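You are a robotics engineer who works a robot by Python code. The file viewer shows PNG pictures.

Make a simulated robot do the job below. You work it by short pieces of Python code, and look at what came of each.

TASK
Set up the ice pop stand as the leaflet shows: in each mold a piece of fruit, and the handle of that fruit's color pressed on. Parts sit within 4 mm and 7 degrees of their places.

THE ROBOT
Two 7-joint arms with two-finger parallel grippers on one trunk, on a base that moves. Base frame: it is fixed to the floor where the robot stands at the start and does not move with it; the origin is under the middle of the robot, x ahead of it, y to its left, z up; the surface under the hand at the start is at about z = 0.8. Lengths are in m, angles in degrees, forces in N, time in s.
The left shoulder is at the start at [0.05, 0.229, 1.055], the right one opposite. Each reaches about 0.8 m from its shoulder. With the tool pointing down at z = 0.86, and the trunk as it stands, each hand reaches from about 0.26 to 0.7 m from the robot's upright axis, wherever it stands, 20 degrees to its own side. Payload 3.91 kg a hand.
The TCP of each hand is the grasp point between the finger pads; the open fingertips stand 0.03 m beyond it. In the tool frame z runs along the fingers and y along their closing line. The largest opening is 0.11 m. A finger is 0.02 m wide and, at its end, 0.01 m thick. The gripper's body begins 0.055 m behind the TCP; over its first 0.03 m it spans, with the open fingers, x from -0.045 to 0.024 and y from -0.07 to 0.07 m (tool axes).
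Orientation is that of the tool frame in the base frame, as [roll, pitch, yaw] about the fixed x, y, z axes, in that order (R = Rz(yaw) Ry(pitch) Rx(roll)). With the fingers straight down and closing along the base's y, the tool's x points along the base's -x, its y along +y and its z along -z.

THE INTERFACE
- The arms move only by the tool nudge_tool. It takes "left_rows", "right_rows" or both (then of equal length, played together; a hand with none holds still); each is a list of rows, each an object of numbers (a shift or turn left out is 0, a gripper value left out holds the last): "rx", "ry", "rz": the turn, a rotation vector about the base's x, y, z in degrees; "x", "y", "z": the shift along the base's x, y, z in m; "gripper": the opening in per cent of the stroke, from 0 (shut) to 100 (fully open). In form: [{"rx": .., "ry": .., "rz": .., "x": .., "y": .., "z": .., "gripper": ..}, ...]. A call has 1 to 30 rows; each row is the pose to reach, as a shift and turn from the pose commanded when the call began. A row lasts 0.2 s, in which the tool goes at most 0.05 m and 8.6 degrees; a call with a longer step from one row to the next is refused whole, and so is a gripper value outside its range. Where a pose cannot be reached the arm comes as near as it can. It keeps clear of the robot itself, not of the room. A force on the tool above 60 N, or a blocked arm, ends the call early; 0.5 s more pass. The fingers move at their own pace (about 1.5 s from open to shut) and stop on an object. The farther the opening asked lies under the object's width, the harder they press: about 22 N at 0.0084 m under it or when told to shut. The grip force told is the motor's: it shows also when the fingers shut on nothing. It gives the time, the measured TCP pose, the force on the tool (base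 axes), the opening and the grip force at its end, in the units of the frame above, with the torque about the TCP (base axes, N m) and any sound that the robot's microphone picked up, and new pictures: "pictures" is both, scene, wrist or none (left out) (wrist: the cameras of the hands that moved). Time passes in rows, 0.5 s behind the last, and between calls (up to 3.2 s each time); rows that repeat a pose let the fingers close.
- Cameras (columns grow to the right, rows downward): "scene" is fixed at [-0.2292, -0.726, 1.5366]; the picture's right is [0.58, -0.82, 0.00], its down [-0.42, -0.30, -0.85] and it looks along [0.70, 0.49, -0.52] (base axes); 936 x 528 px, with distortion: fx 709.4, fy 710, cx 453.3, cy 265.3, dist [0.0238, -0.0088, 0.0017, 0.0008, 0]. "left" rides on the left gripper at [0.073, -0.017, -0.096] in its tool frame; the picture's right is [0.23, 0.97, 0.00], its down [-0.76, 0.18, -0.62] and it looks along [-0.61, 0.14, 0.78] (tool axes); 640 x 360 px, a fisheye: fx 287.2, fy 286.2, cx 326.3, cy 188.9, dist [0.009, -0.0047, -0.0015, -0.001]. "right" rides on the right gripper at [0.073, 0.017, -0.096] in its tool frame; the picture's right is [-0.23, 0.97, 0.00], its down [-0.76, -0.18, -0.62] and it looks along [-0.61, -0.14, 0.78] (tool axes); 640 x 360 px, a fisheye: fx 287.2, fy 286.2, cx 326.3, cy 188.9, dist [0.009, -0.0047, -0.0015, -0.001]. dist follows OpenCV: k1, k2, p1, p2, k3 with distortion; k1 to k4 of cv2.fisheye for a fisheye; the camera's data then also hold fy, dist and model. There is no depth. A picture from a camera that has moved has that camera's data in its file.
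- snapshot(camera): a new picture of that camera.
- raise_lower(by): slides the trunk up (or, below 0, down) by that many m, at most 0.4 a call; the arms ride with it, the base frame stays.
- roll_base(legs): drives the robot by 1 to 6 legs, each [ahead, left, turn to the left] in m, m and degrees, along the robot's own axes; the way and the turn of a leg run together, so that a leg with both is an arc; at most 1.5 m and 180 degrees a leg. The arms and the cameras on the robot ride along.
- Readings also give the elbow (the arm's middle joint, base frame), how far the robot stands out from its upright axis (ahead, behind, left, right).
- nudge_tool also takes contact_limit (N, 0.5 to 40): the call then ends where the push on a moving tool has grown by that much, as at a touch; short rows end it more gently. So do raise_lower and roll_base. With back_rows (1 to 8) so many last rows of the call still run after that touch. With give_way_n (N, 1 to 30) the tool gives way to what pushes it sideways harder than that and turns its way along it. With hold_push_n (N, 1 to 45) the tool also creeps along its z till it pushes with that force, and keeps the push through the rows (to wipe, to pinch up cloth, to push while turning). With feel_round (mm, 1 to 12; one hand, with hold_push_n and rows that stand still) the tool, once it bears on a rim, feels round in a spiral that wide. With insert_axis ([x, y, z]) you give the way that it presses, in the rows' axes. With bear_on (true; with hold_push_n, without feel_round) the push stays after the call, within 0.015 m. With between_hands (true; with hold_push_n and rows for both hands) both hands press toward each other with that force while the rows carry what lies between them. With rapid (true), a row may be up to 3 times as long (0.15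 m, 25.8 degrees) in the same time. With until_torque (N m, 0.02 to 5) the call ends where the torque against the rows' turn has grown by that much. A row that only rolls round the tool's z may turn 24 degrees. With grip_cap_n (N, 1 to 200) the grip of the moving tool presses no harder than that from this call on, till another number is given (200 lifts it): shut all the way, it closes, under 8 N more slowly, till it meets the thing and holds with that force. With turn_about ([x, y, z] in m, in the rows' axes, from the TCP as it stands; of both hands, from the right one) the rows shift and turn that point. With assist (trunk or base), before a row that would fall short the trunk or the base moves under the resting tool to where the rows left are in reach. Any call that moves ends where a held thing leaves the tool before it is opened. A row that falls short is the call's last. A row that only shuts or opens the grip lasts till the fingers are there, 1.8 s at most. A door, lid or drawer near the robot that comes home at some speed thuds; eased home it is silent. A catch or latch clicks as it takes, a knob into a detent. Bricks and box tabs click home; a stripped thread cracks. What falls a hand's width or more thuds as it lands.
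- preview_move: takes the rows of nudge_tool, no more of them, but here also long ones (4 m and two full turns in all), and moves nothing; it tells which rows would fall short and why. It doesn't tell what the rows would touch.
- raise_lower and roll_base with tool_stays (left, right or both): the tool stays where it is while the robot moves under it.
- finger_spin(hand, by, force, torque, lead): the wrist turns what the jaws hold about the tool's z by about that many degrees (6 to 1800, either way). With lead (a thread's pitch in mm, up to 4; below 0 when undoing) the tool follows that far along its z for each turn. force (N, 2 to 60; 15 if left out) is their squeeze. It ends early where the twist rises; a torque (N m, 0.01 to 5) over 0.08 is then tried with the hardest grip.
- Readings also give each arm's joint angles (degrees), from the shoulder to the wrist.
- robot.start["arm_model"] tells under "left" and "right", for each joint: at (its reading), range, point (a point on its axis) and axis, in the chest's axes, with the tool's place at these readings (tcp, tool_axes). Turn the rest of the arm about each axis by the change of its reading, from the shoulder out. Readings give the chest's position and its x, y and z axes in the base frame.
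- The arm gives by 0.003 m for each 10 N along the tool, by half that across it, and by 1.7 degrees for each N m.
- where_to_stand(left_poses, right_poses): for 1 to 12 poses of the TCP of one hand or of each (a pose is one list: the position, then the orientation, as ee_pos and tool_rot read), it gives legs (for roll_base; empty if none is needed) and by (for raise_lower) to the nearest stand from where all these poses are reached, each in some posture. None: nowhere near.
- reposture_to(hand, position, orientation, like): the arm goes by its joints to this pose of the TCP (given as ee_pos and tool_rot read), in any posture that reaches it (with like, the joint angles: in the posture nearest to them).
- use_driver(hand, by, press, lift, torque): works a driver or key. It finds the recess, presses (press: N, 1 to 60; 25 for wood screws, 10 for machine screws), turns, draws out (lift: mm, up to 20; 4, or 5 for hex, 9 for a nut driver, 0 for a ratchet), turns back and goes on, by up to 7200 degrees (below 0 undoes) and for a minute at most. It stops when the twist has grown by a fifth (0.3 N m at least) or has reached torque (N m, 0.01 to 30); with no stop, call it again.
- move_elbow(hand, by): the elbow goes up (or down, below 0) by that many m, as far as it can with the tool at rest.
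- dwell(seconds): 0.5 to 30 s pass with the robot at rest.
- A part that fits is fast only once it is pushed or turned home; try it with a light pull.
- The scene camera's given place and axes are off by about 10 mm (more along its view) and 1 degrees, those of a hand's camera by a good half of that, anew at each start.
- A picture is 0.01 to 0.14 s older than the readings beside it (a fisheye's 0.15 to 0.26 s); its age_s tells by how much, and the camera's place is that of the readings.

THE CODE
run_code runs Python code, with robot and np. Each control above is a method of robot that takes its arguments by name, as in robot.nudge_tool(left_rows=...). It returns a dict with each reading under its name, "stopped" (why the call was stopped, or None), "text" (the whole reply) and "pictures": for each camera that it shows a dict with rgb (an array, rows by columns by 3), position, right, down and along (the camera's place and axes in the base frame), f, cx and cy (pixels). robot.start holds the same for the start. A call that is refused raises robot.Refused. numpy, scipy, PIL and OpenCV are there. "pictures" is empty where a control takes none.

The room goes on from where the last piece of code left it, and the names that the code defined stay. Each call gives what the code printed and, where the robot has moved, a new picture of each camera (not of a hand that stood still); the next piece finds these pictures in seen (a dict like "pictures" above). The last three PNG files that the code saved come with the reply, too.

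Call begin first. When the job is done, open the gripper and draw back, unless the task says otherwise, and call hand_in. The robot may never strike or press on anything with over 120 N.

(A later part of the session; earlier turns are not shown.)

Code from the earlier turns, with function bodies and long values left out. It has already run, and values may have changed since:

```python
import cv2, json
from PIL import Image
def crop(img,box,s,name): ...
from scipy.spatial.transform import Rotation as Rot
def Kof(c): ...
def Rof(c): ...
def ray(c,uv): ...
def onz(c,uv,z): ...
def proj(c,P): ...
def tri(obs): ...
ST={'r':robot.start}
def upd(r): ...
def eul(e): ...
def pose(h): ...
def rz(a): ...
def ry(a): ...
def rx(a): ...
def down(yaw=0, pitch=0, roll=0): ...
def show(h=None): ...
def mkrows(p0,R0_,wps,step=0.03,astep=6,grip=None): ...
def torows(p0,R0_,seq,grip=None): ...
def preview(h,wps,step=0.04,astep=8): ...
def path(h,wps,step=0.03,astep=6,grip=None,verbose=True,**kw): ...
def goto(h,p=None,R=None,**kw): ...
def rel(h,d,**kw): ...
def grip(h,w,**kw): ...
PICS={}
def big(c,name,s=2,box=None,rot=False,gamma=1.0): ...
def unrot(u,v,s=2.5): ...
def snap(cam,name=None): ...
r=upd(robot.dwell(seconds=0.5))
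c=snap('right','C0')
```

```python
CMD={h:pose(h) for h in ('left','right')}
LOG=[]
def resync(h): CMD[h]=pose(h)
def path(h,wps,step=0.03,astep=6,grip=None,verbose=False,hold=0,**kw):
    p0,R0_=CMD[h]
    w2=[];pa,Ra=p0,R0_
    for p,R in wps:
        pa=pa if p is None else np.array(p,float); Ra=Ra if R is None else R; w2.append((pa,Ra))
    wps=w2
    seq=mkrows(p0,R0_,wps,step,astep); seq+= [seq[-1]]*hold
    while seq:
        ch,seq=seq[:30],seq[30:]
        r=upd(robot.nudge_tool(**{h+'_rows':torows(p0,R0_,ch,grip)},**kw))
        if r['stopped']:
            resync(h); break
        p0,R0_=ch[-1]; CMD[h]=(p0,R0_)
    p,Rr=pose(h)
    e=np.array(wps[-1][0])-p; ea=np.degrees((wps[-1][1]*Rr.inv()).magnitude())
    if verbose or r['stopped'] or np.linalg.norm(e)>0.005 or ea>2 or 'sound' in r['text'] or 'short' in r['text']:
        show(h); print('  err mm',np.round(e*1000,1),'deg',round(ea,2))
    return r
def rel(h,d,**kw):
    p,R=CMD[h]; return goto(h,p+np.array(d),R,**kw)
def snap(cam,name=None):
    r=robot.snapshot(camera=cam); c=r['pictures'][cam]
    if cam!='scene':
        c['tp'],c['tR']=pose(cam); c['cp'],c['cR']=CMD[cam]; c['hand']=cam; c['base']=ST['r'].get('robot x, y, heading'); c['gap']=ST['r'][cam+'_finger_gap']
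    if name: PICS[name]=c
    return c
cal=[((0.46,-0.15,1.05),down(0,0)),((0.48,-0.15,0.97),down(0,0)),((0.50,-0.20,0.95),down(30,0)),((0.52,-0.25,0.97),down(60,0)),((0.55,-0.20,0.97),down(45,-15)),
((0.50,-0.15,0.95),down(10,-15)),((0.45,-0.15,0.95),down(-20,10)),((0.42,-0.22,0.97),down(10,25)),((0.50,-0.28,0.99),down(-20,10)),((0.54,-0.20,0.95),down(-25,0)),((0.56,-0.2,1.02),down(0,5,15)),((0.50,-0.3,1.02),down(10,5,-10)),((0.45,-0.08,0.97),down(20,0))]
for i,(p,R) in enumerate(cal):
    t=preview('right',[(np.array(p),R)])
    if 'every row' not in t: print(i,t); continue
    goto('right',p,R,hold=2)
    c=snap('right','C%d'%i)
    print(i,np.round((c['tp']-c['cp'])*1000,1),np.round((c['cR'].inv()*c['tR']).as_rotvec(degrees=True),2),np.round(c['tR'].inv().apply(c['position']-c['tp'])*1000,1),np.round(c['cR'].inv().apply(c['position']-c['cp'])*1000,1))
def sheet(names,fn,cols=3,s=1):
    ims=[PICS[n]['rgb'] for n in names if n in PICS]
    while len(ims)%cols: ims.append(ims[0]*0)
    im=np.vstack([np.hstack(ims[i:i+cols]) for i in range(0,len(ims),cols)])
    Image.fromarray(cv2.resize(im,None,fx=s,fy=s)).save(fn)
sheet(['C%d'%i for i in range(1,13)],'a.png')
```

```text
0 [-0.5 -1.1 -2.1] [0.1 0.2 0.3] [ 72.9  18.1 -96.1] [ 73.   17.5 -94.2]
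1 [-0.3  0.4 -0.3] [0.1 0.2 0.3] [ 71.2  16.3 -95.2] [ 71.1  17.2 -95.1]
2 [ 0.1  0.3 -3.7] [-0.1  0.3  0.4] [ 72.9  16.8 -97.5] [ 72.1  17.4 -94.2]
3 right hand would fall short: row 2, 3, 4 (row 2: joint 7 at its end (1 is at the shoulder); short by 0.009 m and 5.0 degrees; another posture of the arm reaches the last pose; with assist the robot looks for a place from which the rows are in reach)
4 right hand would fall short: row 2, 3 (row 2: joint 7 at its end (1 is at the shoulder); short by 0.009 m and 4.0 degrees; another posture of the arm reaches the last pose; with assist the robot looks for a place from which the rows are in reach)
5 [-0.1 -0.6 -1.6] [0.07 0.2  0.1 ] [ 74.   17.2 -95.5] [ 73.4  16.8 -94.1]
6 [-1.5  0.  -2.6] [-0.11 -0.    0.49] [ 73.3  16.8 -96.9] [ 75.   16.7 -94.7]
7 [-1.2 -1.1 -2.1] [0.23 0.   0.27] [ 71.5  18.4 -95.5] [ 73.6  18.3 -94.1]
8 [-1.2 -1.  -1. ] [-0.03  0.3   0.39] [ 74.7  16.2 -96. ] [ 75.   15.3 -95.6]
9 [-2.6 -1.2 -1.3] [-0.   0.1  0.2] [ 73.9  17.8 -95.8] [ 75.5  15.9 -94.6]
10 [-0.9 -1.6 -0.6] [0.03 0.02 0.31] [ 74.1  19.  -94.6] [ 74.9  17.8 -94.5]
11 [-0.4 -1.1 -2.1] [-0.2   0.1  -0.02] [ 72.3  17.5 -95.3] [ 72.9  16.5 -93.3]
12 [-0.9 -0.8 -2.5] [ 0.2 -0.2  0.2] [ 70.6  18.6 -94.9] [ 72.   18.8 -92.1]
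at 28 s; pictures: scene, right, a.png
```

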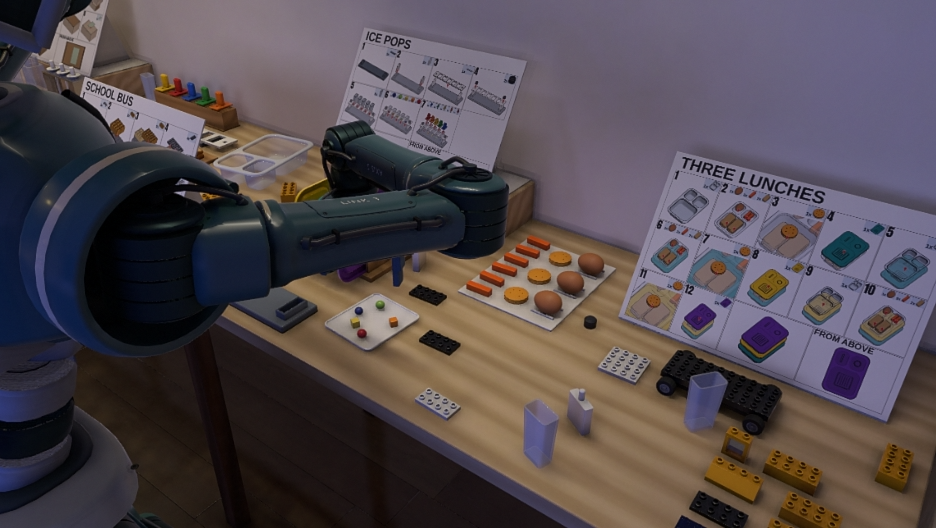

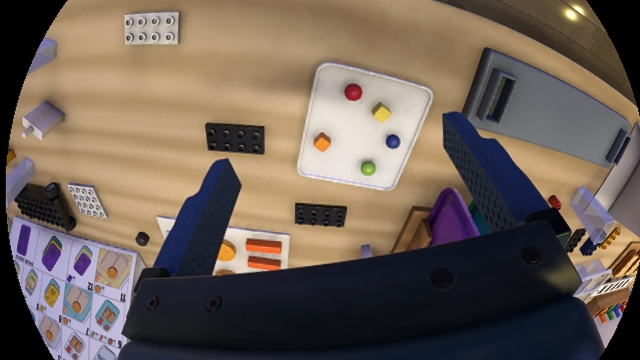

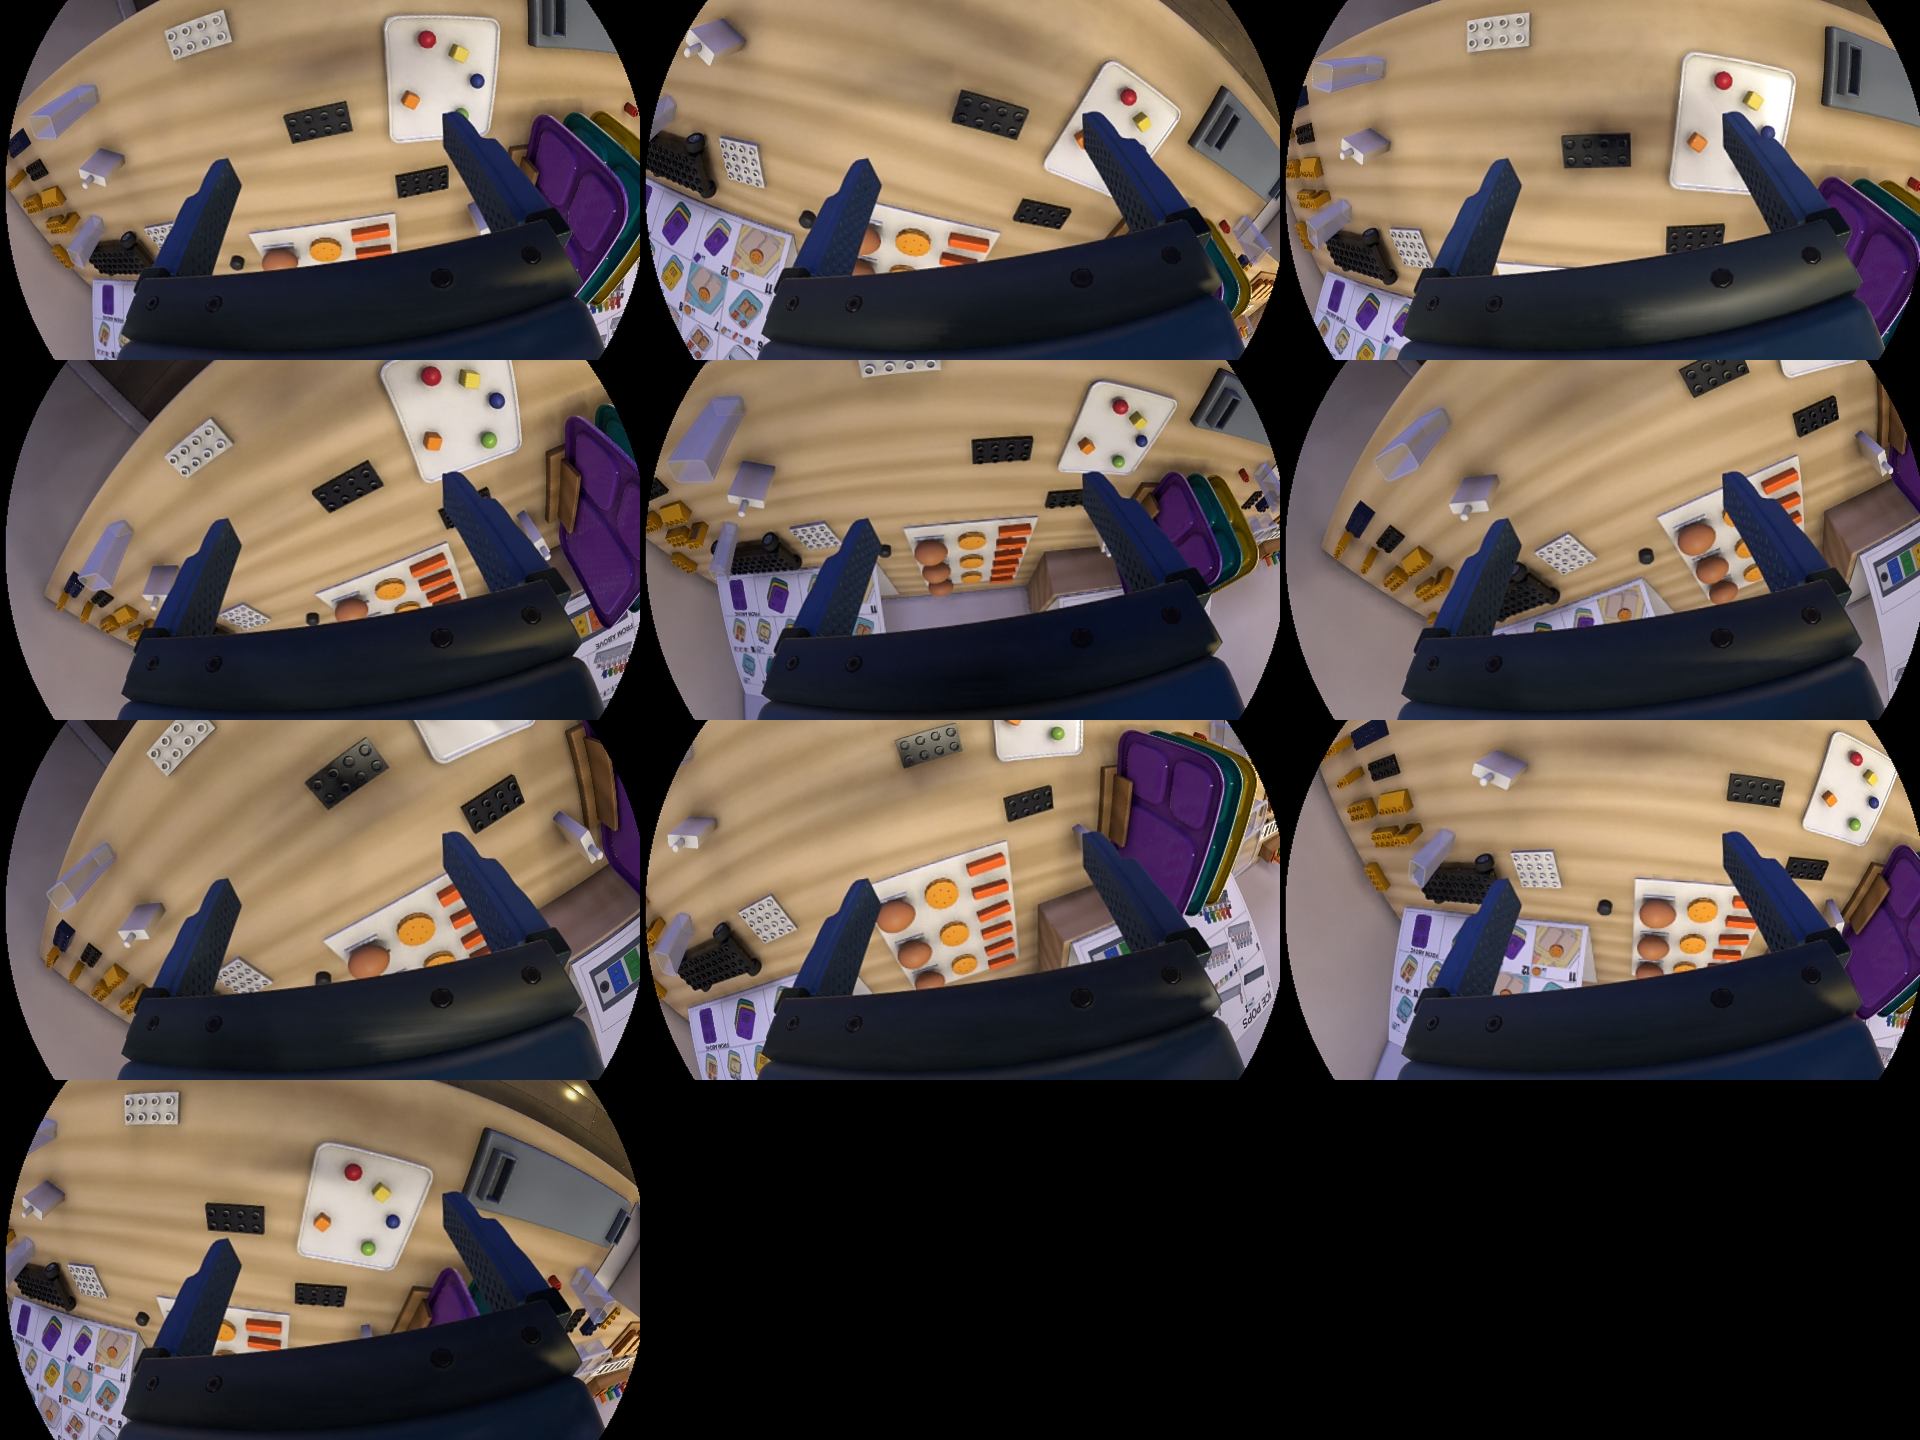

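```python
from scipy.optimize import least_squares
from scipy.sparse import lil_matrix
def handmask(c):
    m=np.full((360,640),255,np.uint8)
    yy,xx=np.mgrid[:360,:640]
    m[np.hypot(xx-326.3,yy-188.9)>310]=0
    if c['hand']=='right':
        P=[(115,360),(118,325),(135,262),(150,255),(180,195),(218,152),(235,152),(248,185),(222,268),(330,255),(478,226),(437,150),(437,108),(462,105),(505,135),(575,210),(585,285),(615,360)]
    else:
        P=[(45,360),(75,290),(80,250),(95,200),(120,190),(160,140),(205,105),(232,108),(232,150),(195,225),(330,250),(450,262),(422,185),(438,152),(455,155),(490,195),(535,265),(565,325),(565,360)]
    cv2.fillPoly(m,[np.array(P,np.int32)],0)
    return m
sift=cv2.SIFT_create(contrastThreshold=0.02)
def feats(c):
    if 'kp' not in c:
        g=cv2.resize(cv2.cvtColor(c['rgb'],cv2.COLOR_RGB2GRAY),None,fx=2,fy=2,interpolation=cv2.INTER_CUBIC)
        m=cv2.resize(handmask(c),None,fx=2,fy=2,interpolation=cv2.INTER_NEAREST) if 'hand' in c else None
        k,d=sift.detectAndCompute(g,m)
        c['kp']=(np.array([x.pt for x in k])-0.25+0.5)/2-0.5; c['de']=d; c['ks']=np.array([x.size for x in k])/2
    return c['kp'],c['de']
def tracks(cams,gate=6,minlen=3):
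    par={}
    def find(a):
        while par.setdefault(a,a)!=a: a=par[a]
        return a
    bf=cv2.BFMatcher()
    for i in range(len(cams)):
        for j in range(i+1,len(cams)):
            ki,di=feats(cams[i]);kj,dj=feats(cams[j])
            ms=[a for a,b in bf.knnMatch(di,dj,k=2) if a.distance<0.75*b.distance and cams[i]['ks'][a.queryIdx]<14]
            if not ms: continue
            a=np.array([m.queryIdx for m in ms]);b=np.array([m.trainIdx for m in ms])
            da=ray(cams[i],ki[a]);db=ray(cams[j],kj[b]);t=cams[j]['position']-cams[i]['position']
            n=np.cross(t,da);n/=np.linalg.norm(n,axis=1)[:,None]
            ok=np.abs((n*db).sum(1))*287<gate
            for x,y in zip(a[ok],b[ok]): par[find((i,tuple(np.round(ki[x],2))))]=find((j,tuple(np.round(kj[y],2))))
    T={}
    for k in list(par): T.setdefault(find(k),[]).append(k)
    out=[]
    for t in T.values():
        if len(t)>=minlen and len(set(i for i,_ in t))==len(t):
            P,e=tri([(cams[i],np.array(uv)) for i,uv in t])
            if np.abs(e).max()<gate and 0.7<P[2]<1.4 and np.linalg.norm(P-cams[t[0][0]]['position'])<1.0: out.append((P,t))
    return out
cams=[PICS['C%d'%i] for i in range(13) if 'C%d'%i in PICS]
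TR=tracks(cams);print(len(TR),sum(len(t) for _,t in TR))
def fproj(Q,c):
    r=np.hypot(Q[:,0],Q[:,1])+1e-12; th=np.arctan2(r,Q[:,2]); k=c['dist']
    td=th*(1+k[0]*th**2+k[1]*th**4+k[2]*th**6+k[3]*th**8)
    return np.c_[c['f']*td*Q[:,0]/r+c['cx'],c['fy']*td*Q[:,1]/r+c['cy']]
def orth(M):
    return Rot.from_matrix(M)
NOM={}
for h,s in (('right',1),('left',-1)):
    c=robot.start['pictures'][h]
    NOM[h]=(np.array([0.073,0.017*s,-0.096]),eul(robot.start[h+'_tool_rot']).inv()*orth(Rof(c)))
NOM['right']=(np.mean([c['tR'].inv().apply(c['position']-c['tp']) for c in cams],0),Rot.concatenate([c['tR'].inv()*orth(Rof(c)) for c in cams]).mean())
print(NOM['right'][0],NOM['right'][1].as_matrix())
def toolpose(c,src):
    if src=='read': return c['tp'],c['tR']
    if src=='cmd': return c['cp'],c['cR']
    n=NOM[c['hand']];R=orth(Rof(c))*n[1].inv(); return c['position']-R.apply(n[0]),R
def ba(cams,TR,src,sp=0.001,sr=0.15,he0=None):
    n=len(cams);m=len(TR);h=cams[0]['hand']
    ci=np.array([i for _,t in TR for i,_ in t]);pi=np.array([k for k,(_,t) in enumerate(TR) for _ in t]);uv=np.array([u for _,t in TR for _,u in t])
    tp=np.array([toolpose(c,src)[0] for c in cams]);tR=Rot.concatenate([toolpose(c,src)[1] for c in cams])
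    def f(x):
        hp=NOM[h][0]+x[:3];hR=NOM[h][1]*Rot.from_rotvec(x[3:6]);d=x[6:6+6*n].reshape(n,6);P=x[6+6*n:].reshape(m,3)
        R=Rot.from_rotvec(d[:,3:])*tR; cp=tp+d[:,:3]+R.apply(hp); cR=(R*hR).as_matrix()
        Q=np.einsum('nij,ni->nj',cR[ci],P[pi]-cp[ci])
        e=(fproj(Q,cams[0])-uv)/0.4
        e=e/np.sqrt(np.sqrt(1+(e**2).sum(1)/2))[:,None]
        return np.r_[e.ravel(),(d/np.r_[[sp]*3,[np.radians(sr)]*3]).ravel(),x[:3]/0.006,x[3:6]/0.015]
    x0=np.r_[np.zeros(6+6*n),np.array([P for P,_ in TR]).ravel()]
    N=len(uv);S=lil_matrix((2*N+6*n+6,len(x0)))
    for k in range(N):
        S[2*k:2*k+2,:6]=1;S[2*k:2*k+2,6+6*ci[k]:12+6*ci[k]]=1;S[2*k:2*k+2,6+6*n+3*pi[k]:9+6*n+3*pi[k]]=1
    for k in range(6*n):S[2*N+k,6+k]=1
    for k in range(6):S[2*N+6*n+k,k]=1
    from scipy.optimize._numdiff import approx_derivative,group_columns
    import scipy.sparse as sps, scipy.sparse.linalg as spl
    S=S.tocsr();g=group_columns(S);x=x0
    for it in range(25):
        r=f(x);J=approx_derivative(f,x,method='2-point',abs_step=1e-7,sparsity=(S,g)).tocsc()
        H=(J.T@J).tocsc();dx=spl.spsolve(H+sps.identity(len(x))*1e-3,-J.T@r)
        a=1
        while (f(x+a*dx)**2).sum()>(r**2).sum() and a>1e-3:a/=2
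        x=x+a*dx
    C=spl.splu(H+sps.identity(len(x),format='csc')*1e-3).solve(np.eye(len(x))[:,:6])[:6]
    r=f(x);d=x[6:6+6*n].reshape(n,6)
    print(src,'cost',round((r**2).sum()),'med px',np.median(np.abs(r[:2*N]))*0.4,'he mm',x[:3]*1000,'deg',np.degrees(x[3:6]),'sd',np.sqrt(np.diag(C))*np.r_[[1000]*3,[57.3]*3])
    print('   pose dev mm',d[:,:3].std(0)*1000,'deg',np.degrees(d[:,3:].std(0)))
    return x
XS={s:ba(cams,TR,s) for s in ('read','cmd','cam')}
```

```text
399 1503
[ 0.0729  0.0175 -0.0957] [[-0.2271 -0.7617 -0.6068]
 [ 0.9739 -0.1779 -0.1412]
 [-0.0003 -0.623   0.7822]]
read cost 2185 med px 0.13405347079126204 he mm [ 0.531  -3.5846  1.6989] deg [-0.3263 -0.4019  0.3727] sd [1.0159 1.0901 1.7586 0.1417 0.1541 0.1658]
   pose dev mm [0.5461 0.8228 0.6575] deg [0.1122 0.1095 0.0634]
cmd cost 2203 med px 0.13496901401656336 he mm [-0.2732 -4.3772  0.9401] deg [-0.1877 -0.6507  0.3835] sd [1.0159 1.091  1.7582 0.1418 0.1545 0.166 ]
   pose dev mm [0.6912 0.632  0.6632] deg [0.1306 0.1656 0.1322]
cam cost 2180 med px 0.13312457082471701 he mm [ 1.0072 -1.0357 -0.8868] deg [-0.3549 -0.5011  0.3359] sd [1.0171 1.0909 1.7569 0.1419 0.1542 0.1659]
   pose dev mm [0.6786 0.8273 0.2432] deg [0.0933 0.1048 0.0697]
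at 28 s; pictures: none, as the robot has not moved
```

```python
goto('right',(0.45,-0.2,1.0),down(0,0))
cal=[((0.46,-0.22,0.97),down(-45,0)),((0.50,-0.22,0.95),down(-70,0)),((0.52,-0.17,0.94),down(-100,0)),((0.55,-0.2,0.94),down(-130,0)),((0.52,-0.2,0.94),down(-160,0)),((0.50,-0.2,0.95),down(-190,0)),((0.50,-0.22,0.94),down(-225,0)),((0.50,-0.25,0.94),down(-260,0))]
for i,(p,R) in enumerate(cal):
    i+=13
    t=preview('right',[(np.array(p),R)])
    if 'every row' not in t: print(i,t); continue
    goto('right',p,R,hold=2)
    c=snap('right','C%d'%i)
    print(i,np.round((c['tp']-c['cp'])*1000,1),np.round((c['cR'].inv()*c['tR']).as_rotvec(degrees=True),2),ST['r']['right_joint angles'])
path('right',[((0.48,-0.22,0.97),down(-170)),((0.48,-0.22,0.97),down(-80)),((0.46,-0.25,0.97),down(0))],hold=2)
snap('right','C21')
for w in (0.08,0.05,0.025,0.0):
    grip('right',w); upd(robot.dwell(seconds=0.5)); snap('right','FR%d'%(w*1000))
sheet(['C%d'%i for i in range(13,22)],'a.png')
sheet(['FR80','FR50','FR25','FR0'],'b.png',2,1.5)
```

```text
13 [-1.6  0.4 -2.7] [-0.   0.1  0.4] [81.8, 48.8, -91.0, 102.3, -96.7, 84.1, -80.7]
14 [-1.8  0.5 -3. ] [ 0.4  0.2 -0. ] [79.5, 43.3, -90.2, 90.6, -97.5, 82.8, -62.2]
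15 [-0.5  0.3 -3.1] [ 0.  -0.   0.4] [78.8, 33.7, -90.5, 83.2, -98.5, 82.2, -29.5]
16 [-2.  0. -2.] [0.3 0.  0.4] [78.3, 33.5, -88.4, 74.9, -97.9, 82.8, -7.9]
17 [-2.1 -0.4 -0.8] [0.1 0.  0.3] [76.8, 38.1, -87.3, 84.5, -99.8, 83.4, 27.1]
18 [-1.2  0.3 -2.3] [-0.1  0.3  0.4] [76.1, 40.7, -85.4, 90.7, -100.9, 85.6, 60.4]
19 [-2.   0.2 -3.5] [-0.  -0.   0.4] [74.0, 42.9, -84.5, 90.3, -101.8, 84.7, 92.8]
20 [ 0.3 -0.2 -3.1] [-0.1  0.1  0.4] [72.0, 46.3, -81.7, 89.6, -102.4, 85.2, 123.3]
right pos [ 0.4585 -0.2508  0.9661] rot [179.9, 0.1, 179.9] F [-0.1, 0.1, -0.8] T [-0.02, -0.01, -0.03] gap 0.08 gf 0.1 q [81.6, 53.0, -91.3, 102.1, -96.6, 83.1, -130.4] el [0.2494, -0.4641, 1.1977]
  t 53.8 stopped: None ["right joints allow a turn about the tool's z of: [300.0, -40.0]"]
right pos [ 0.4585 -0.2508  0.9661] rot [179.9, 0.1, 179.9] F [0.0, -1.5, -0.7] T [0.03, 0.04, -0.01] gap 0.0501 gf 0.0 q [81.6, 53.0, -91.3, 102.1, -96.6, 83.1, -130.4] el [0.2494, -0.4641, 1.1977]
  t 55.3 stopped: None ["right joints allow a turn about the tool's z of: [300.0, -40.0]"]
right pos [ 0.4585 -0.2508  0.9661] rot [179.9, 0.1, 179.9] F [-0.3, 0.0, 1.1] T [0.01, -0.02, -0.01] gap 0.025 gf 0.1 q [81.6, 53.0, -91.3, 102.1, -96.6, 83.1, -130.4] el [0.2494, -0.4641, 1.1977]
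  t 56.8 stopped: None ["right joints allow a turn about the tool's z of: [300.0, -40.0]"]
right pos [ 0.4585 -0.2508  0.9661] rot [179.9, 0.1, 179.9] F [-0.6, -1.1, -0.4] T [-0.01, -0.01, 0.0] gap 0.0 gf 17.3 q [81.6, 53.0, -91.3, 102.1, -96.6, 83.1, -130.4] el [0.2494, -0.4641, 1.1977]
  t 58.3 stopped: None ["right joints allow a turn about the tool's z of: [300.0, -40.0]"]
at 59 s; pictures: scene, right, a.png, b.png
```

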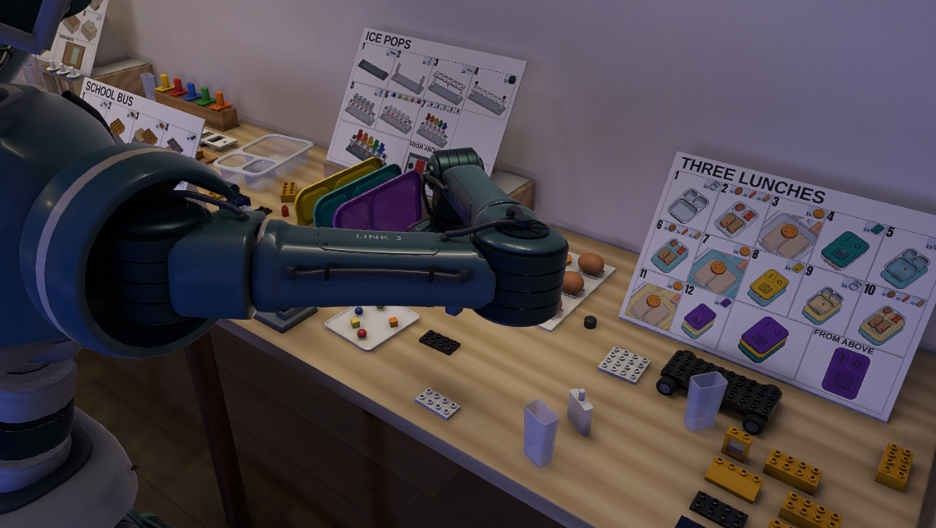

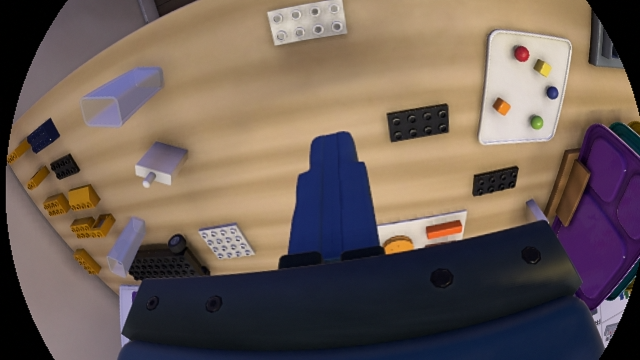

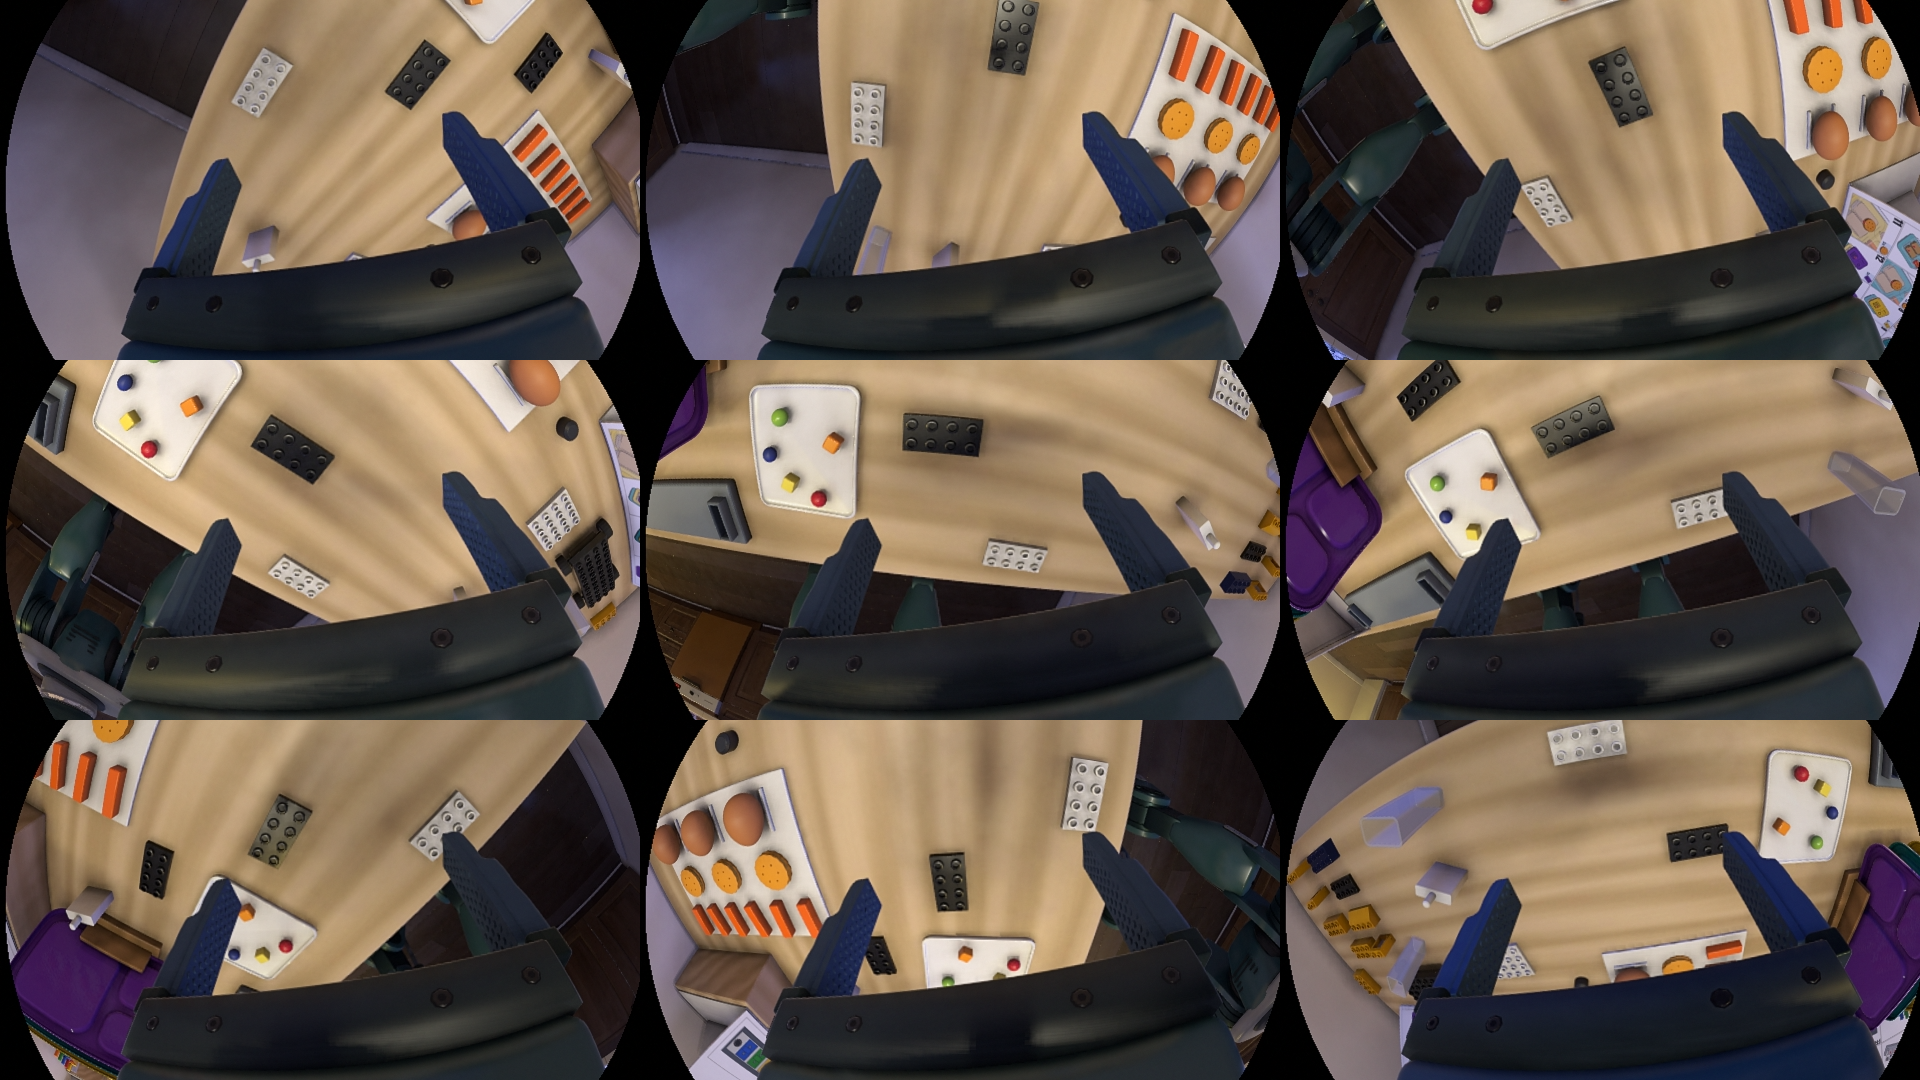

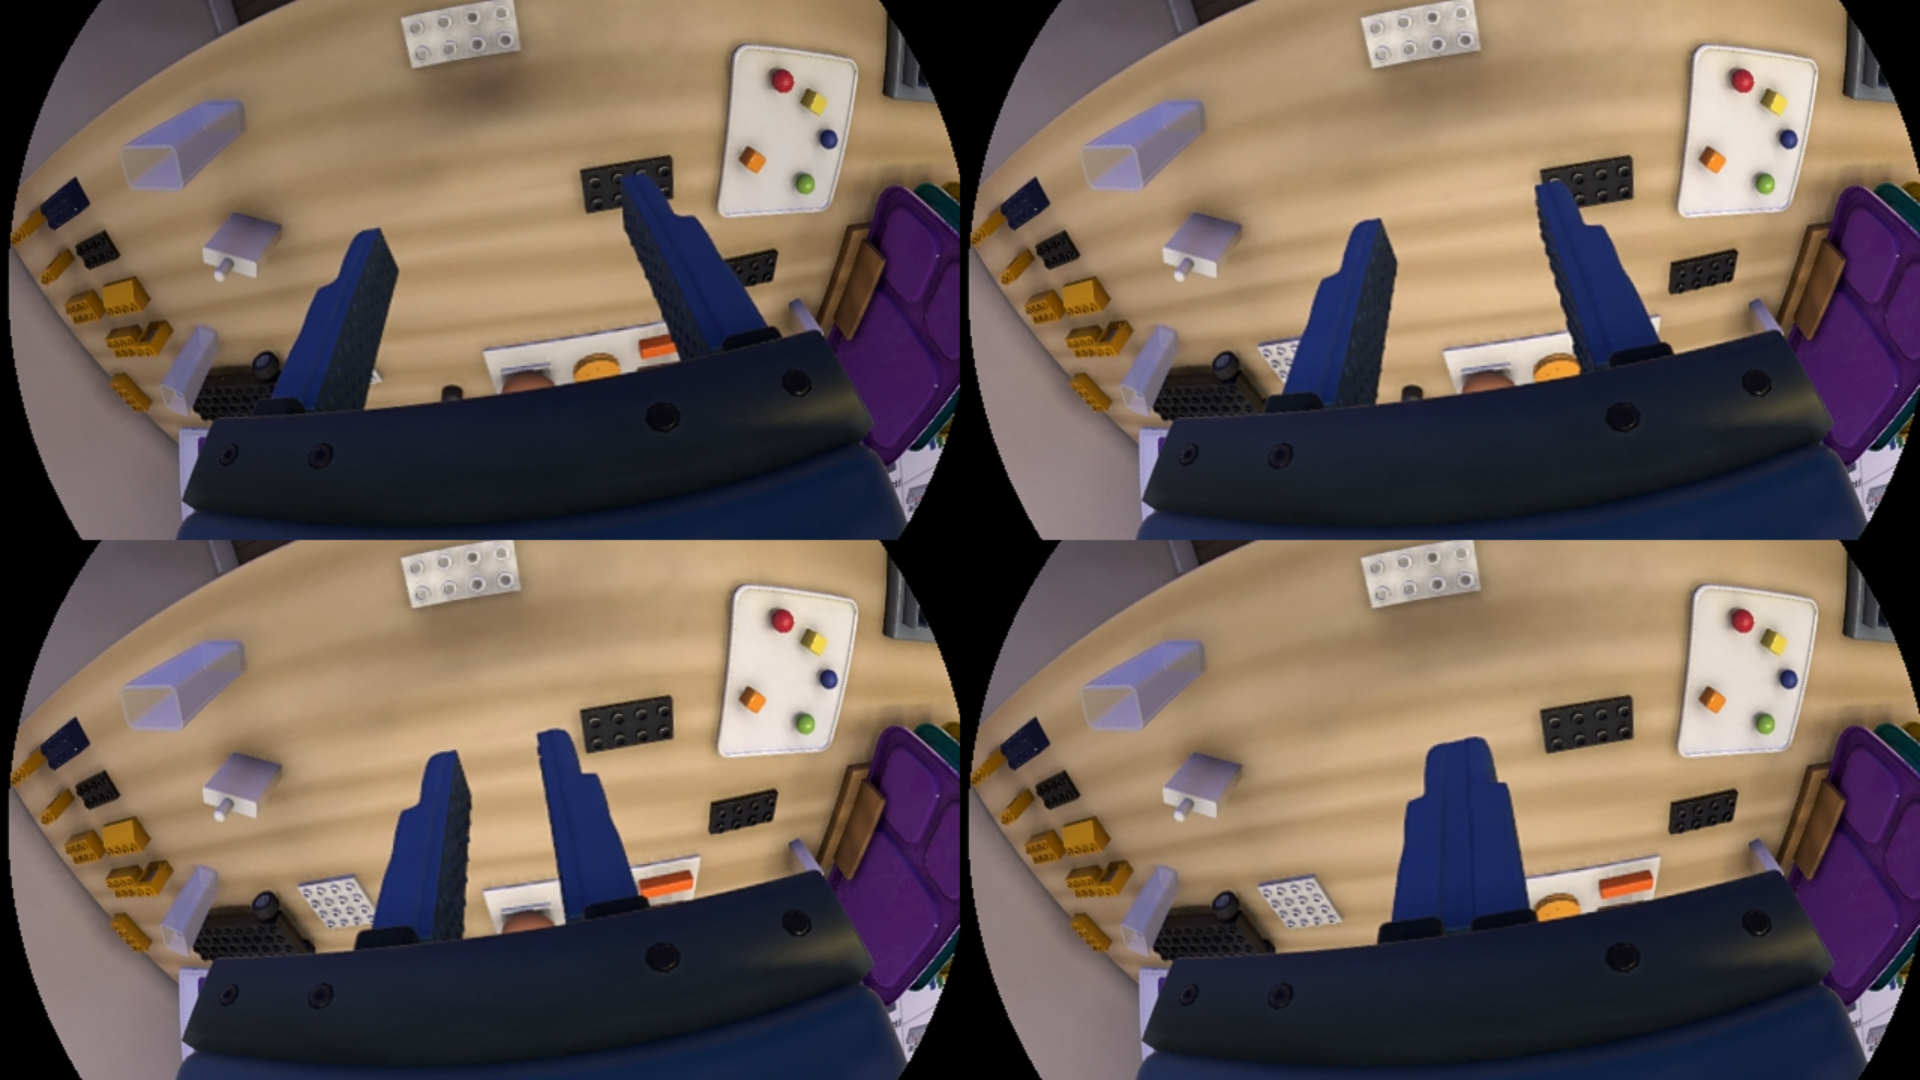

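```python
cams=[PICS['C%d'%i] for i in range(22) if 'C%d'%i in PICS]
TR=tracks(cams);print(len(TR),sum(len(t) for _,t in TR), np.bincount([i for _,t in TR for i,_ in t]))
NOM['right']=(np.mean([c['tR'].inv().apply(c['position']-c['tp']) for c in cams],0),Rot.concatenate([c['tR'].inv()*orth(Rof(c)) for c in cams]).mean())
print(NOM['right'][0])
XS={s:ba(cams,TR,s) for s in ('read','cmd','cam')}
n=len(cams)
for s in XS:
    x=XS[s];d=x[6:6+6*n].reshape(n,6)
    print(s);print(np.round(np.c_[d[:,:3]*1000,np.degrees(d[:,3:])],2).T)
P=XS['read'][6+6*n:].reshape(-1,3); print(np.histogram(P[:,2],bins=np.arange(0.79,0.84,0.002)))
```

```text
518 2033 [178 198 148 145  92 125 150  93 126 207 192  29  22  66  22  20  26  27  27 140]
[ 0.0728  0.0173 -0.0959]
read cost 3640 med px 0.14620564658840968 he mm [ 0.7507 -1.3349  1.5145] deg [-0.4158 -0.6272  0.1893] sd [0.4747 0.4157 1.6631 0.0588 0.1154 0.1335]
   pose dev mm [0.6897 0.8613 0.9802] deg [0.1004 0.1288 0.0968]
cmd cost 3667 med px 0.1468978697242543 he mm [ 0.426  -1.8491  1.2313] deg [-0.3818 -0.7305  0.2464] sd [0.4742 0.4153 1.6635 0.0587 0.1156 0.1336]
   pose dev mm [0.9231 0.918  0.9146] deg [0.129  0.1564 0.111 ]
cam cost 3627 med px 0.1467907857334613 he mm [ 0.6807 -1.1359 -0.6643] deg [-0.4317 -0.629   0.1941] sd [0.4749 0.416  1.6623 0.0589 0.1154 0.1336]
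   pose dev mm [0.757  0.7784 0.8679] deg [0.0852 0.1142 0.0931]
read
[[ 0.33  1.48  0.93  0.11 -0.01 -0.03 -1.25 -0.4  -0.03 -0.78  0.94 -0.64  0.04 -0.94 -0.75 -0.1  -0.49  0.78  0.41  0.48]
 [ 1.21 -0.72  0.06  0.39 -0.48  0.8  -1.42  1.34  0.99 -0.43  0.27  0.06  0.34  0.99  0.39 -0.92 -2.1   0.   -0.33 -0.4 ]
 [ 0.39 -0.99  1.03 -0.25  0.32 -0.24 -0.21 -0.55 -1.11 -0.45 -1.27 -0.37 -0.16  0.08 -0.21 -0.85  2.85  1.91 -0.54  0.66]
 [ 0.03 -0.03 -0.02 -0.08 -0.02  0.1  -0.08 -0.12  0.31 -0.02 -0.09 -0.03 -0.01  0.02  0.11  0.13  0.04 -0.17  0.03  0.  ]
 [-0.08  0.11  0.11  0.16 -0.15 -0.01 -0.06 -0.12 -0.09 -0.31  0.21 -0.02 -0.1   0.2   0.05  0.07 -0.12  0.06 -0.04  0.1 ]
 [-0.05  0.01  0.01 -0.04 -0.04  0.15 -0.   -0.08  0.19 -0.03 -0.05 -0.01 -0.24 -0.05  0.05  0.04  0.19  0.02  0.11 -0.06]]
cmd
[[ 0.56  1.99  1.52  0.51 -0.04  0.13 -1.08 -1.8  -0.21 -0.12  0.67 -0.57 -0.64 -0.3  -1.42 -0.84  0.1  -0.    1.27  0.33]
 [ 0.71  0.23  0.8   0.34 -0.09  0.42 -1.45  0.95  0.55 -0.43 -0.24  0.79  1.14  0.98  0.36 -1.21 -2.61 -0.21 -0.64 -0.32]
 [ 0.14  0.81 -0.4   0.37  0.01 -0.12  0.88  0.44  0.53 -0.53 -1.61 -0.77 -1.1  -0.11 -0.01  0.23  2.5   0.99 -1.34 -0.88]
 [-0.08 -0.13 -0.02 -0.16  0.14 -0.03  0.06 -0.1   0.29  0.13 -0.2   0.03  0.    0.02  0.2   0.08 -0.03 -0.22 -0.05  0.1 ]
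 [-0.01  0.19  0.29  0.22 -0.27 -0.12  0.04 -0.14 -0.15 -0.27 -0.11 -0.04  0.08  0.12  0.15  0.1  -0.16  0.15  0.02 -0.06]
 [-0.08 -0.02 -0.1   0.15 -0.23  0.06 -0.11 -0.02  0.14  0.25  0.01 -0.11  0.01 -0.11 -0.04  0.04  0.14 -0.01  0.03  0.09]]
cam
[[ 0.34 -0.21  0.7   0.71  0.81 -0.13  0.66 -0.14  1.16 -1.36 -0.49 -0.76 -1.06 -0.27 -0.48 -1.26 -0.23  0.91  1.13  0.03]
 [ 0.74  0.65  0.75  0.84 -0.3  -0.25 -0.72  0.89  0.04 -0.42 -1.51 -0.15  0.88  0.81 -0.6  -0.68 -1.49  0.41 -0.72  0.89]
 [ 0.04 -0.29 -0.41  0.05 -0.59 -0.17 -0.25 -0.48 -0.15 -0.02 -0.36 -0.7  -0.48  0.91 -0.56  0.5   2.66  1.78 -1.27 -0.16]
 [ 0.03  0.07 -0.03 -0.08 -0.06 -0.03  0.01 -0.1   0.27 -0.02 -0.09 -0.05 -0.01  0.    0.06  0.08  0.06 -0.14 -0.02  0.02]
 [-0.09  0.09  0.11  0.08 -0.11 -0.02 -0.01 -0.1  -0.18 -0.26  0.2   0.02  0.02  0.09  0.01  0.15 -0.15  0.04  0.02  0.11]
 [ 0.   -0.03  0.01 -0.05 -0.06  0.07 -0.03  0.04  0.21  0.01 -0.12  0.01 -0.2  -0.07  0.06  0.06  0.18  0.04  0.01 -0.13]]
(array([ 2,  3, 10, 17, 18, 28, 42, 43, 23, 23, 22, 21, 10, 15,  8, 14,  9,  6,  5,  7,  5,  8,  5,  5]), array([0.79 , 0.792, 0.794, 0.796, 0.798, 0.8  , 0.802, 0.804, 0.806, 0.808, 0.81 , 0.812, 0.814, 0.816, 0.818, 0.82 , 0.822, 0.824, 0.826, 0.828, 0.83 ,
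       0.832, 0.834, 0.836, 0.838]))
at 59 s; pictures: none, as the robot has not moved
```

```python
HE={'right':np.r_[0.0007,-0.0012,0.0,np.radians([-0.42,-0.63,0.19])],'left':np.zeros(6)}
def camof(c,src='mix',pose_=None):
    """calibrated copy of a hand picture"""
    h=c['hand'];x=HE[h]
    if pose_ is not None: p,R=pose_
    elif src=='mix':
        p1,R1=toolpose(c,'read');p2,R2_=toolpose(c,'cam');p=(p1+p2)/2;R=Rot.concatenate([R1,R2_]).mean()
    else: p,R=toolpose(c,src)
    M=(R*NOM[h][1]*Rot.from_rotvec(x[3:])).as_matrix()
    d={k:v for k,v in c.items()};d.update(position=p+R.apply(NOM[h][0]+x[:3]),right=M[:,0],down=M[:,1],along=M[:,2],P=p,R=R)
    return d
def toolcam(c): return camof(c,pose_=(np.zeros(3),Rot.identity()))
def warp(c,O,U,V,w,h):
    jj,ii=np.meshgrid(np.arange(w),np.arange(h))
    P=np.array(O)+jj.reshape(-1,1)*np.array(U)+ii.reshape(-1,1)*np.array(V)
    uv=proj(c,P).astype(np.float32).reshape(h,w,2)
    im=cv2.remap(c['rgb'],uv[...,0],uv[...,1],cv2.INTER_CUBIC)
    m=cv2.remap(handmask(c),uv[...,0],uv[...,1],cv2.INTER_NEAREST) if 'hand' in c else None
    return im,m,uv
def rtracks(cams,box,z=0.806,res=0.0006,gate=0.007,minlen=3,maxd=0.45,tol=3.5):
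    x0,x1,y0,y1=box;w=int((y1-y0)/res);h=int((x1-x0)/res);F=[]
    for c in cams:
        cc=camof(c);im,m,uv=warp(cc,(x1,y1,z),(0,-res,0),(-res,0,0),w,h)
        m=cv2.erode(m,np.ones((9,9),np.uint8))
        k,d=sift.detectAndCompute(cv2.cvtColor(im,cv2.COLOR_RGB2GRAY),m)
        if d is None: F.append((np.zeros((0,3)),np.zeros((0,128)),np.zeros((0,2))));continue
        pt=np.array([a.pt for a in k])-0.25;sz=np.array([a.size for a in k])
        P=np.c_[x1-pt[:,1]*res,y1-pt[:,0]*res,np.full(len(pt),z)]
        ok=(np.linalg.norm(P-cc['position'],axis=1)<maxd)&(sz<30)
        F.append((P[ok],d[ok],proj(cc,P[ok])))
    par={}
    def find(a):
        while par.setdefault(a,a)!=a: a=par[a]
        return a
    from scipy.spatial.distance import cdist
    for i in range(len(cams)):
        for j in range(i+1,len(cams)):
            if len(F[i][0])==0 or len(F[j][0])==0: continue
            D=cdist(F[i][1],F[j][1])+1e4*(cdist(F[i][0],F[j][0])>gate)
            a=np.arange(len(D));b=D.argmin(1);ok=(D[a,b]<200)&(D.argmin(0)[b]==a)
            for x,y in zip(a[ok],b[ok]): par[find((i,tuple(np.round(F[i][2][x],2))))]=find((j,tuple(np.round(F[j][2][y],2))))
    T={}
    for k in list(par): T.setdefault(find(k),[]).append(k)
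    out=[];cc=[camof(c) for c in cams]
    for t in T.values():
        cnt=np.bincount([i for i,_ in t]);t=[a for a in t if cnt[a[0]]==1]
        while len(t)>=minlen:
            P,e=tri([(cc[i],np.array(uv)) for i,uv in t]);e=np.abs(e).max(1)
            if e.max()<tol:
                if abs(P[2]-z)<0.03: out.append((P,t))
                break
            t.pop(int(e.argmax()))
    return out
TR2=rtracks(cams,(0.32,0.85,-0.5,0.12));print(len(TR2),np.bincount([i for _,t in TR2 for i,_ in t]))
TRa=TR2+[t for t in TR if t[0][2]>0.83]
XS={s:ba(cams,TRa,s) for s in ('read','cmd','cam')}
for s in XS:
    x=XS[s];d=x[6:6+6*n].reshape(n,6)
    print(s);print(np.round(np.c_[d[:,:3]*1000,np.degrees(d[:,3:])],2).T)
def overlay(c,lines,fn,s=4,box=(0,0,640,360),gamma=0.7,col=(0,255,0),rot=False,ret=False):
    im=c['rgb'][box[1]:box[3],box[0]:box[2]]
    im=cv2.resize(np.ascontiguousarray(im),None,fx=s,fy=s,interpolation=cv2.INTER_CUBIC);im=(255*(im/255.)**gamma).astype(np.uint8)
    for L in lines:
        L=np.array(L,float).reshape(-1,3)
        if len(L)==1:
            u=(proj(c,L[0])-box[:2]+0.5)*s-0.5;cv2.drawMarker(im,tuple(int(round(a)) for a in u),col,cv2.MARKER_CROSS,9,1);continue
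        Q=np.vstack([np.linspace(L[i],L[i+1],8) for i in range(len(L)-1)])
        u=(proj(c,Q)-box[:2]+0.5)*s-0.5
        cv2.polylines(im,[np.round(u*16).astype(np.int32)],False,col,1,cv2.LINE_AA,4)
    if rot: im=np.ascontiguousarray(im[::-1,::-1])
    if ret: return im
    Image.fromarray(im).save(fn)
def fingerlines(g):
    return [[(0.01,s*g/2,-0.03),(0.01,s*g/2,0.03),(-0.01,s*g/2,0.03),(-0.01,s*g/2,-0.03)] for s in (1,-1)]+[[(0.01,s*g/2,0.03),(0.01,s*(g/2+0.01),0.03)] for s in (1,-1)]
ims=[overlay(toolcam(PICS[k]),fingerlines(PICS[k]['gap']),None,4,(190,100,500,210),0.5,ret=True) for k in ('C21','FR50','FR0')]
Image.fromarray(np.vstack(ims)).save('a.png')
```

```text
419 [ 93 144 127 105 106  77  92 119  97  89 117  93  66  36  52  63  60  64  69  83]
read cost 4892 med px 0.16557512069081676 he mm [ 0.1858 -2.4701  2.1463] deg [-0.2984 -0.6     0.1893] sd [0.4288 0.3898 1.6524 0.0484 0.1135 0.1326]
   pose dev mm [0.5453 0.6426 0.6715] deg [0.0974 0.1148 0.074 ]
cmd cost 4919 med px 0.16398712888650202 he mm [-0.2385 -2.8901  1.7143] deg [-0.2492 -0.7118  0.2514] sd [0.4287 0.3901 1.6528 0.0484 0.1138 0.1328]
   pose dev mm [0.7067 0.5413 0.8261] deg [0.1184 0.1386 0.1128]
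cam cost 4882 med px 0.16376577900280548 he mm [ 0.1236 -2.2538 -0.1063] deg [-0.3193 -0.6088  0.191 ] sd [0.429  0.3898 1.6514 0.0484 0.1136 0.1327]
   pose dev mm [0.6905 0.712  0.5002] deg [0.0857 0.0918 0.0715]
read
[[ 0.46  1.22  0.2  -0.05 -0.05 -0.1  -1.02 -0.31 -0.1  -0.96  0.67 -0.    0.21 -0.86  0.42  0.16  0.32  0.26 -0.65  0.3 ]
 [ 1.1  -0.8  -0.24  0.28 -0.98  1.27 -0.81  1.09  0.69  0.   -0.31 -0.05 -0.76 -0.09  0.59 -0.2   0.2  -0.25 -0.33 -0.3 ]
 [ 0.83 -0.82  1.38  0.13  0.63  0.38 -0.07 -0.41 -0.53 -0.01 -0.69 -0.01 -0.57 -0.8   0.06 -1.01  0.44  0.82 -0.68  0.98]
 [ 0.02 -0.02  0.07 -0.05  0.04  0.11 -0.14 -0.11  0.31 -0.01 -0.02 -0.12  0.06 -0.06  0.02  0.06  0.05 -0.07 -0.09  0.02]
 [-0.07  0.05  0.07  0.14 -0.15  0.05 -0.03 -0.09 -0.02 -0.25  0.21  0.04 -0.08  0.14  0.1  -0.05  0.02 -0.03 -0.21  0.07]
 [-0.04  0.01  0.02 -0.04  0.07  0.06 -0.02 -0.1   0.15 -0.01 -0.05  0.01 -0.1   0.07 -0.03 -0.02  0.16 -0.08  0.11 -0.06]]
cmd
[[ 0.67  1.71  0.86  0.35 -0.14  0.09 -0.85 -1.75 -0.28 -0.26  0.43 -0.03 -0.26  0.03 -0.3  -0.58  0.74 -0.69  0.26  0.11]
 [ 0.52  0.07  0.52  0.14 -0.56  0.77 -0.84  0.68  0.21 -0.06 -0.86  0.82  0.09  0.16  0.67 -0.88 -0.21 -0.35 -0.54 -0.24]
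 [ 0.62  0.98 -0.09  0.77  0.24  0.48  1.04  0.54  1.06 -0.06 -1.07 -0.54 -1.46 -1.48  0.58  0.43  0.28 -0.25 -1.51 -0.49]
 [-0.07 -0.1   0.07 -0.12  0.18 -0.01  0.01 -0.09  0.3   0.14 -0.13 -0.07  0.05 -0.09  0.08  0.07 -0.05 -0.1  -0.16  0.11]
 [-0.01  0.12  0.27  0.2  -0.28 -0.05  0.08 -0.12 -0.08 -0.2  -0.1   0.    0.18  0.04  0.19 -0.01 -0.05  0.04 -0.15 -0.07]
 [-0.07 -0.01 -0.1   0.15 -0.11 -0.02 -0.13 -0.02  0.11  0.27  0.02 -0.11  0.19 -0.02 -0.11 -0.01  0.08 -0.15  0.02  0.1 ]]
cam
[[ 0.49 -0.48 -0.05  0.55  0.79 -0.2   0.9  -0.05  1.07 -1.57 -0.81 -0.13 -0.89 -0.23  0.61 -1.04  0.59  0.54  0.16 -0.15]
 [ 0.68  0.59  0.48  0.74 -0.8   0.22 -0.08  0.64 -0.27  0.01 -2.1  -0.29 -0.12 -0.28 -0.54 -0.11  0.9   0.22 -0.77  1.01]
 [ 0.5  -0.11 -0.11  0.42 -0.3   0.43 -0.12 -0.3   0.45  0.41  0.26 -0.33 -0.75  0.18 -0.39  0.48  0.18  0.52 -1.52  0.15]
 [ 0.02  0.08  0.05 -0.05 -0.   -0.03 -0.05 -0.08  0.28 -0.01 -0.02 -0.13  0.03 -0.05 -0.02  0.03  0.06 -0.03 -0.13  0.05]
 [-0.08  0.03  0.07  0.06 -0.11  0.04  0.01 -0.06 -0.11 -0.2   0.2   0.08  0.06  0.02  0.05  0.03 -0.03 -0.02 -0.14  0.09]
 [ 0.   -0.04  0.01 -0.06  0.05 -0.02 -0.06  0.02  0.17  0.03 -0.11  0.02 -0.07  0.04 -0.01 -0.    0.16 -0.03  0.02 -0.12]]
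at 59 s; pictures: a.png
```

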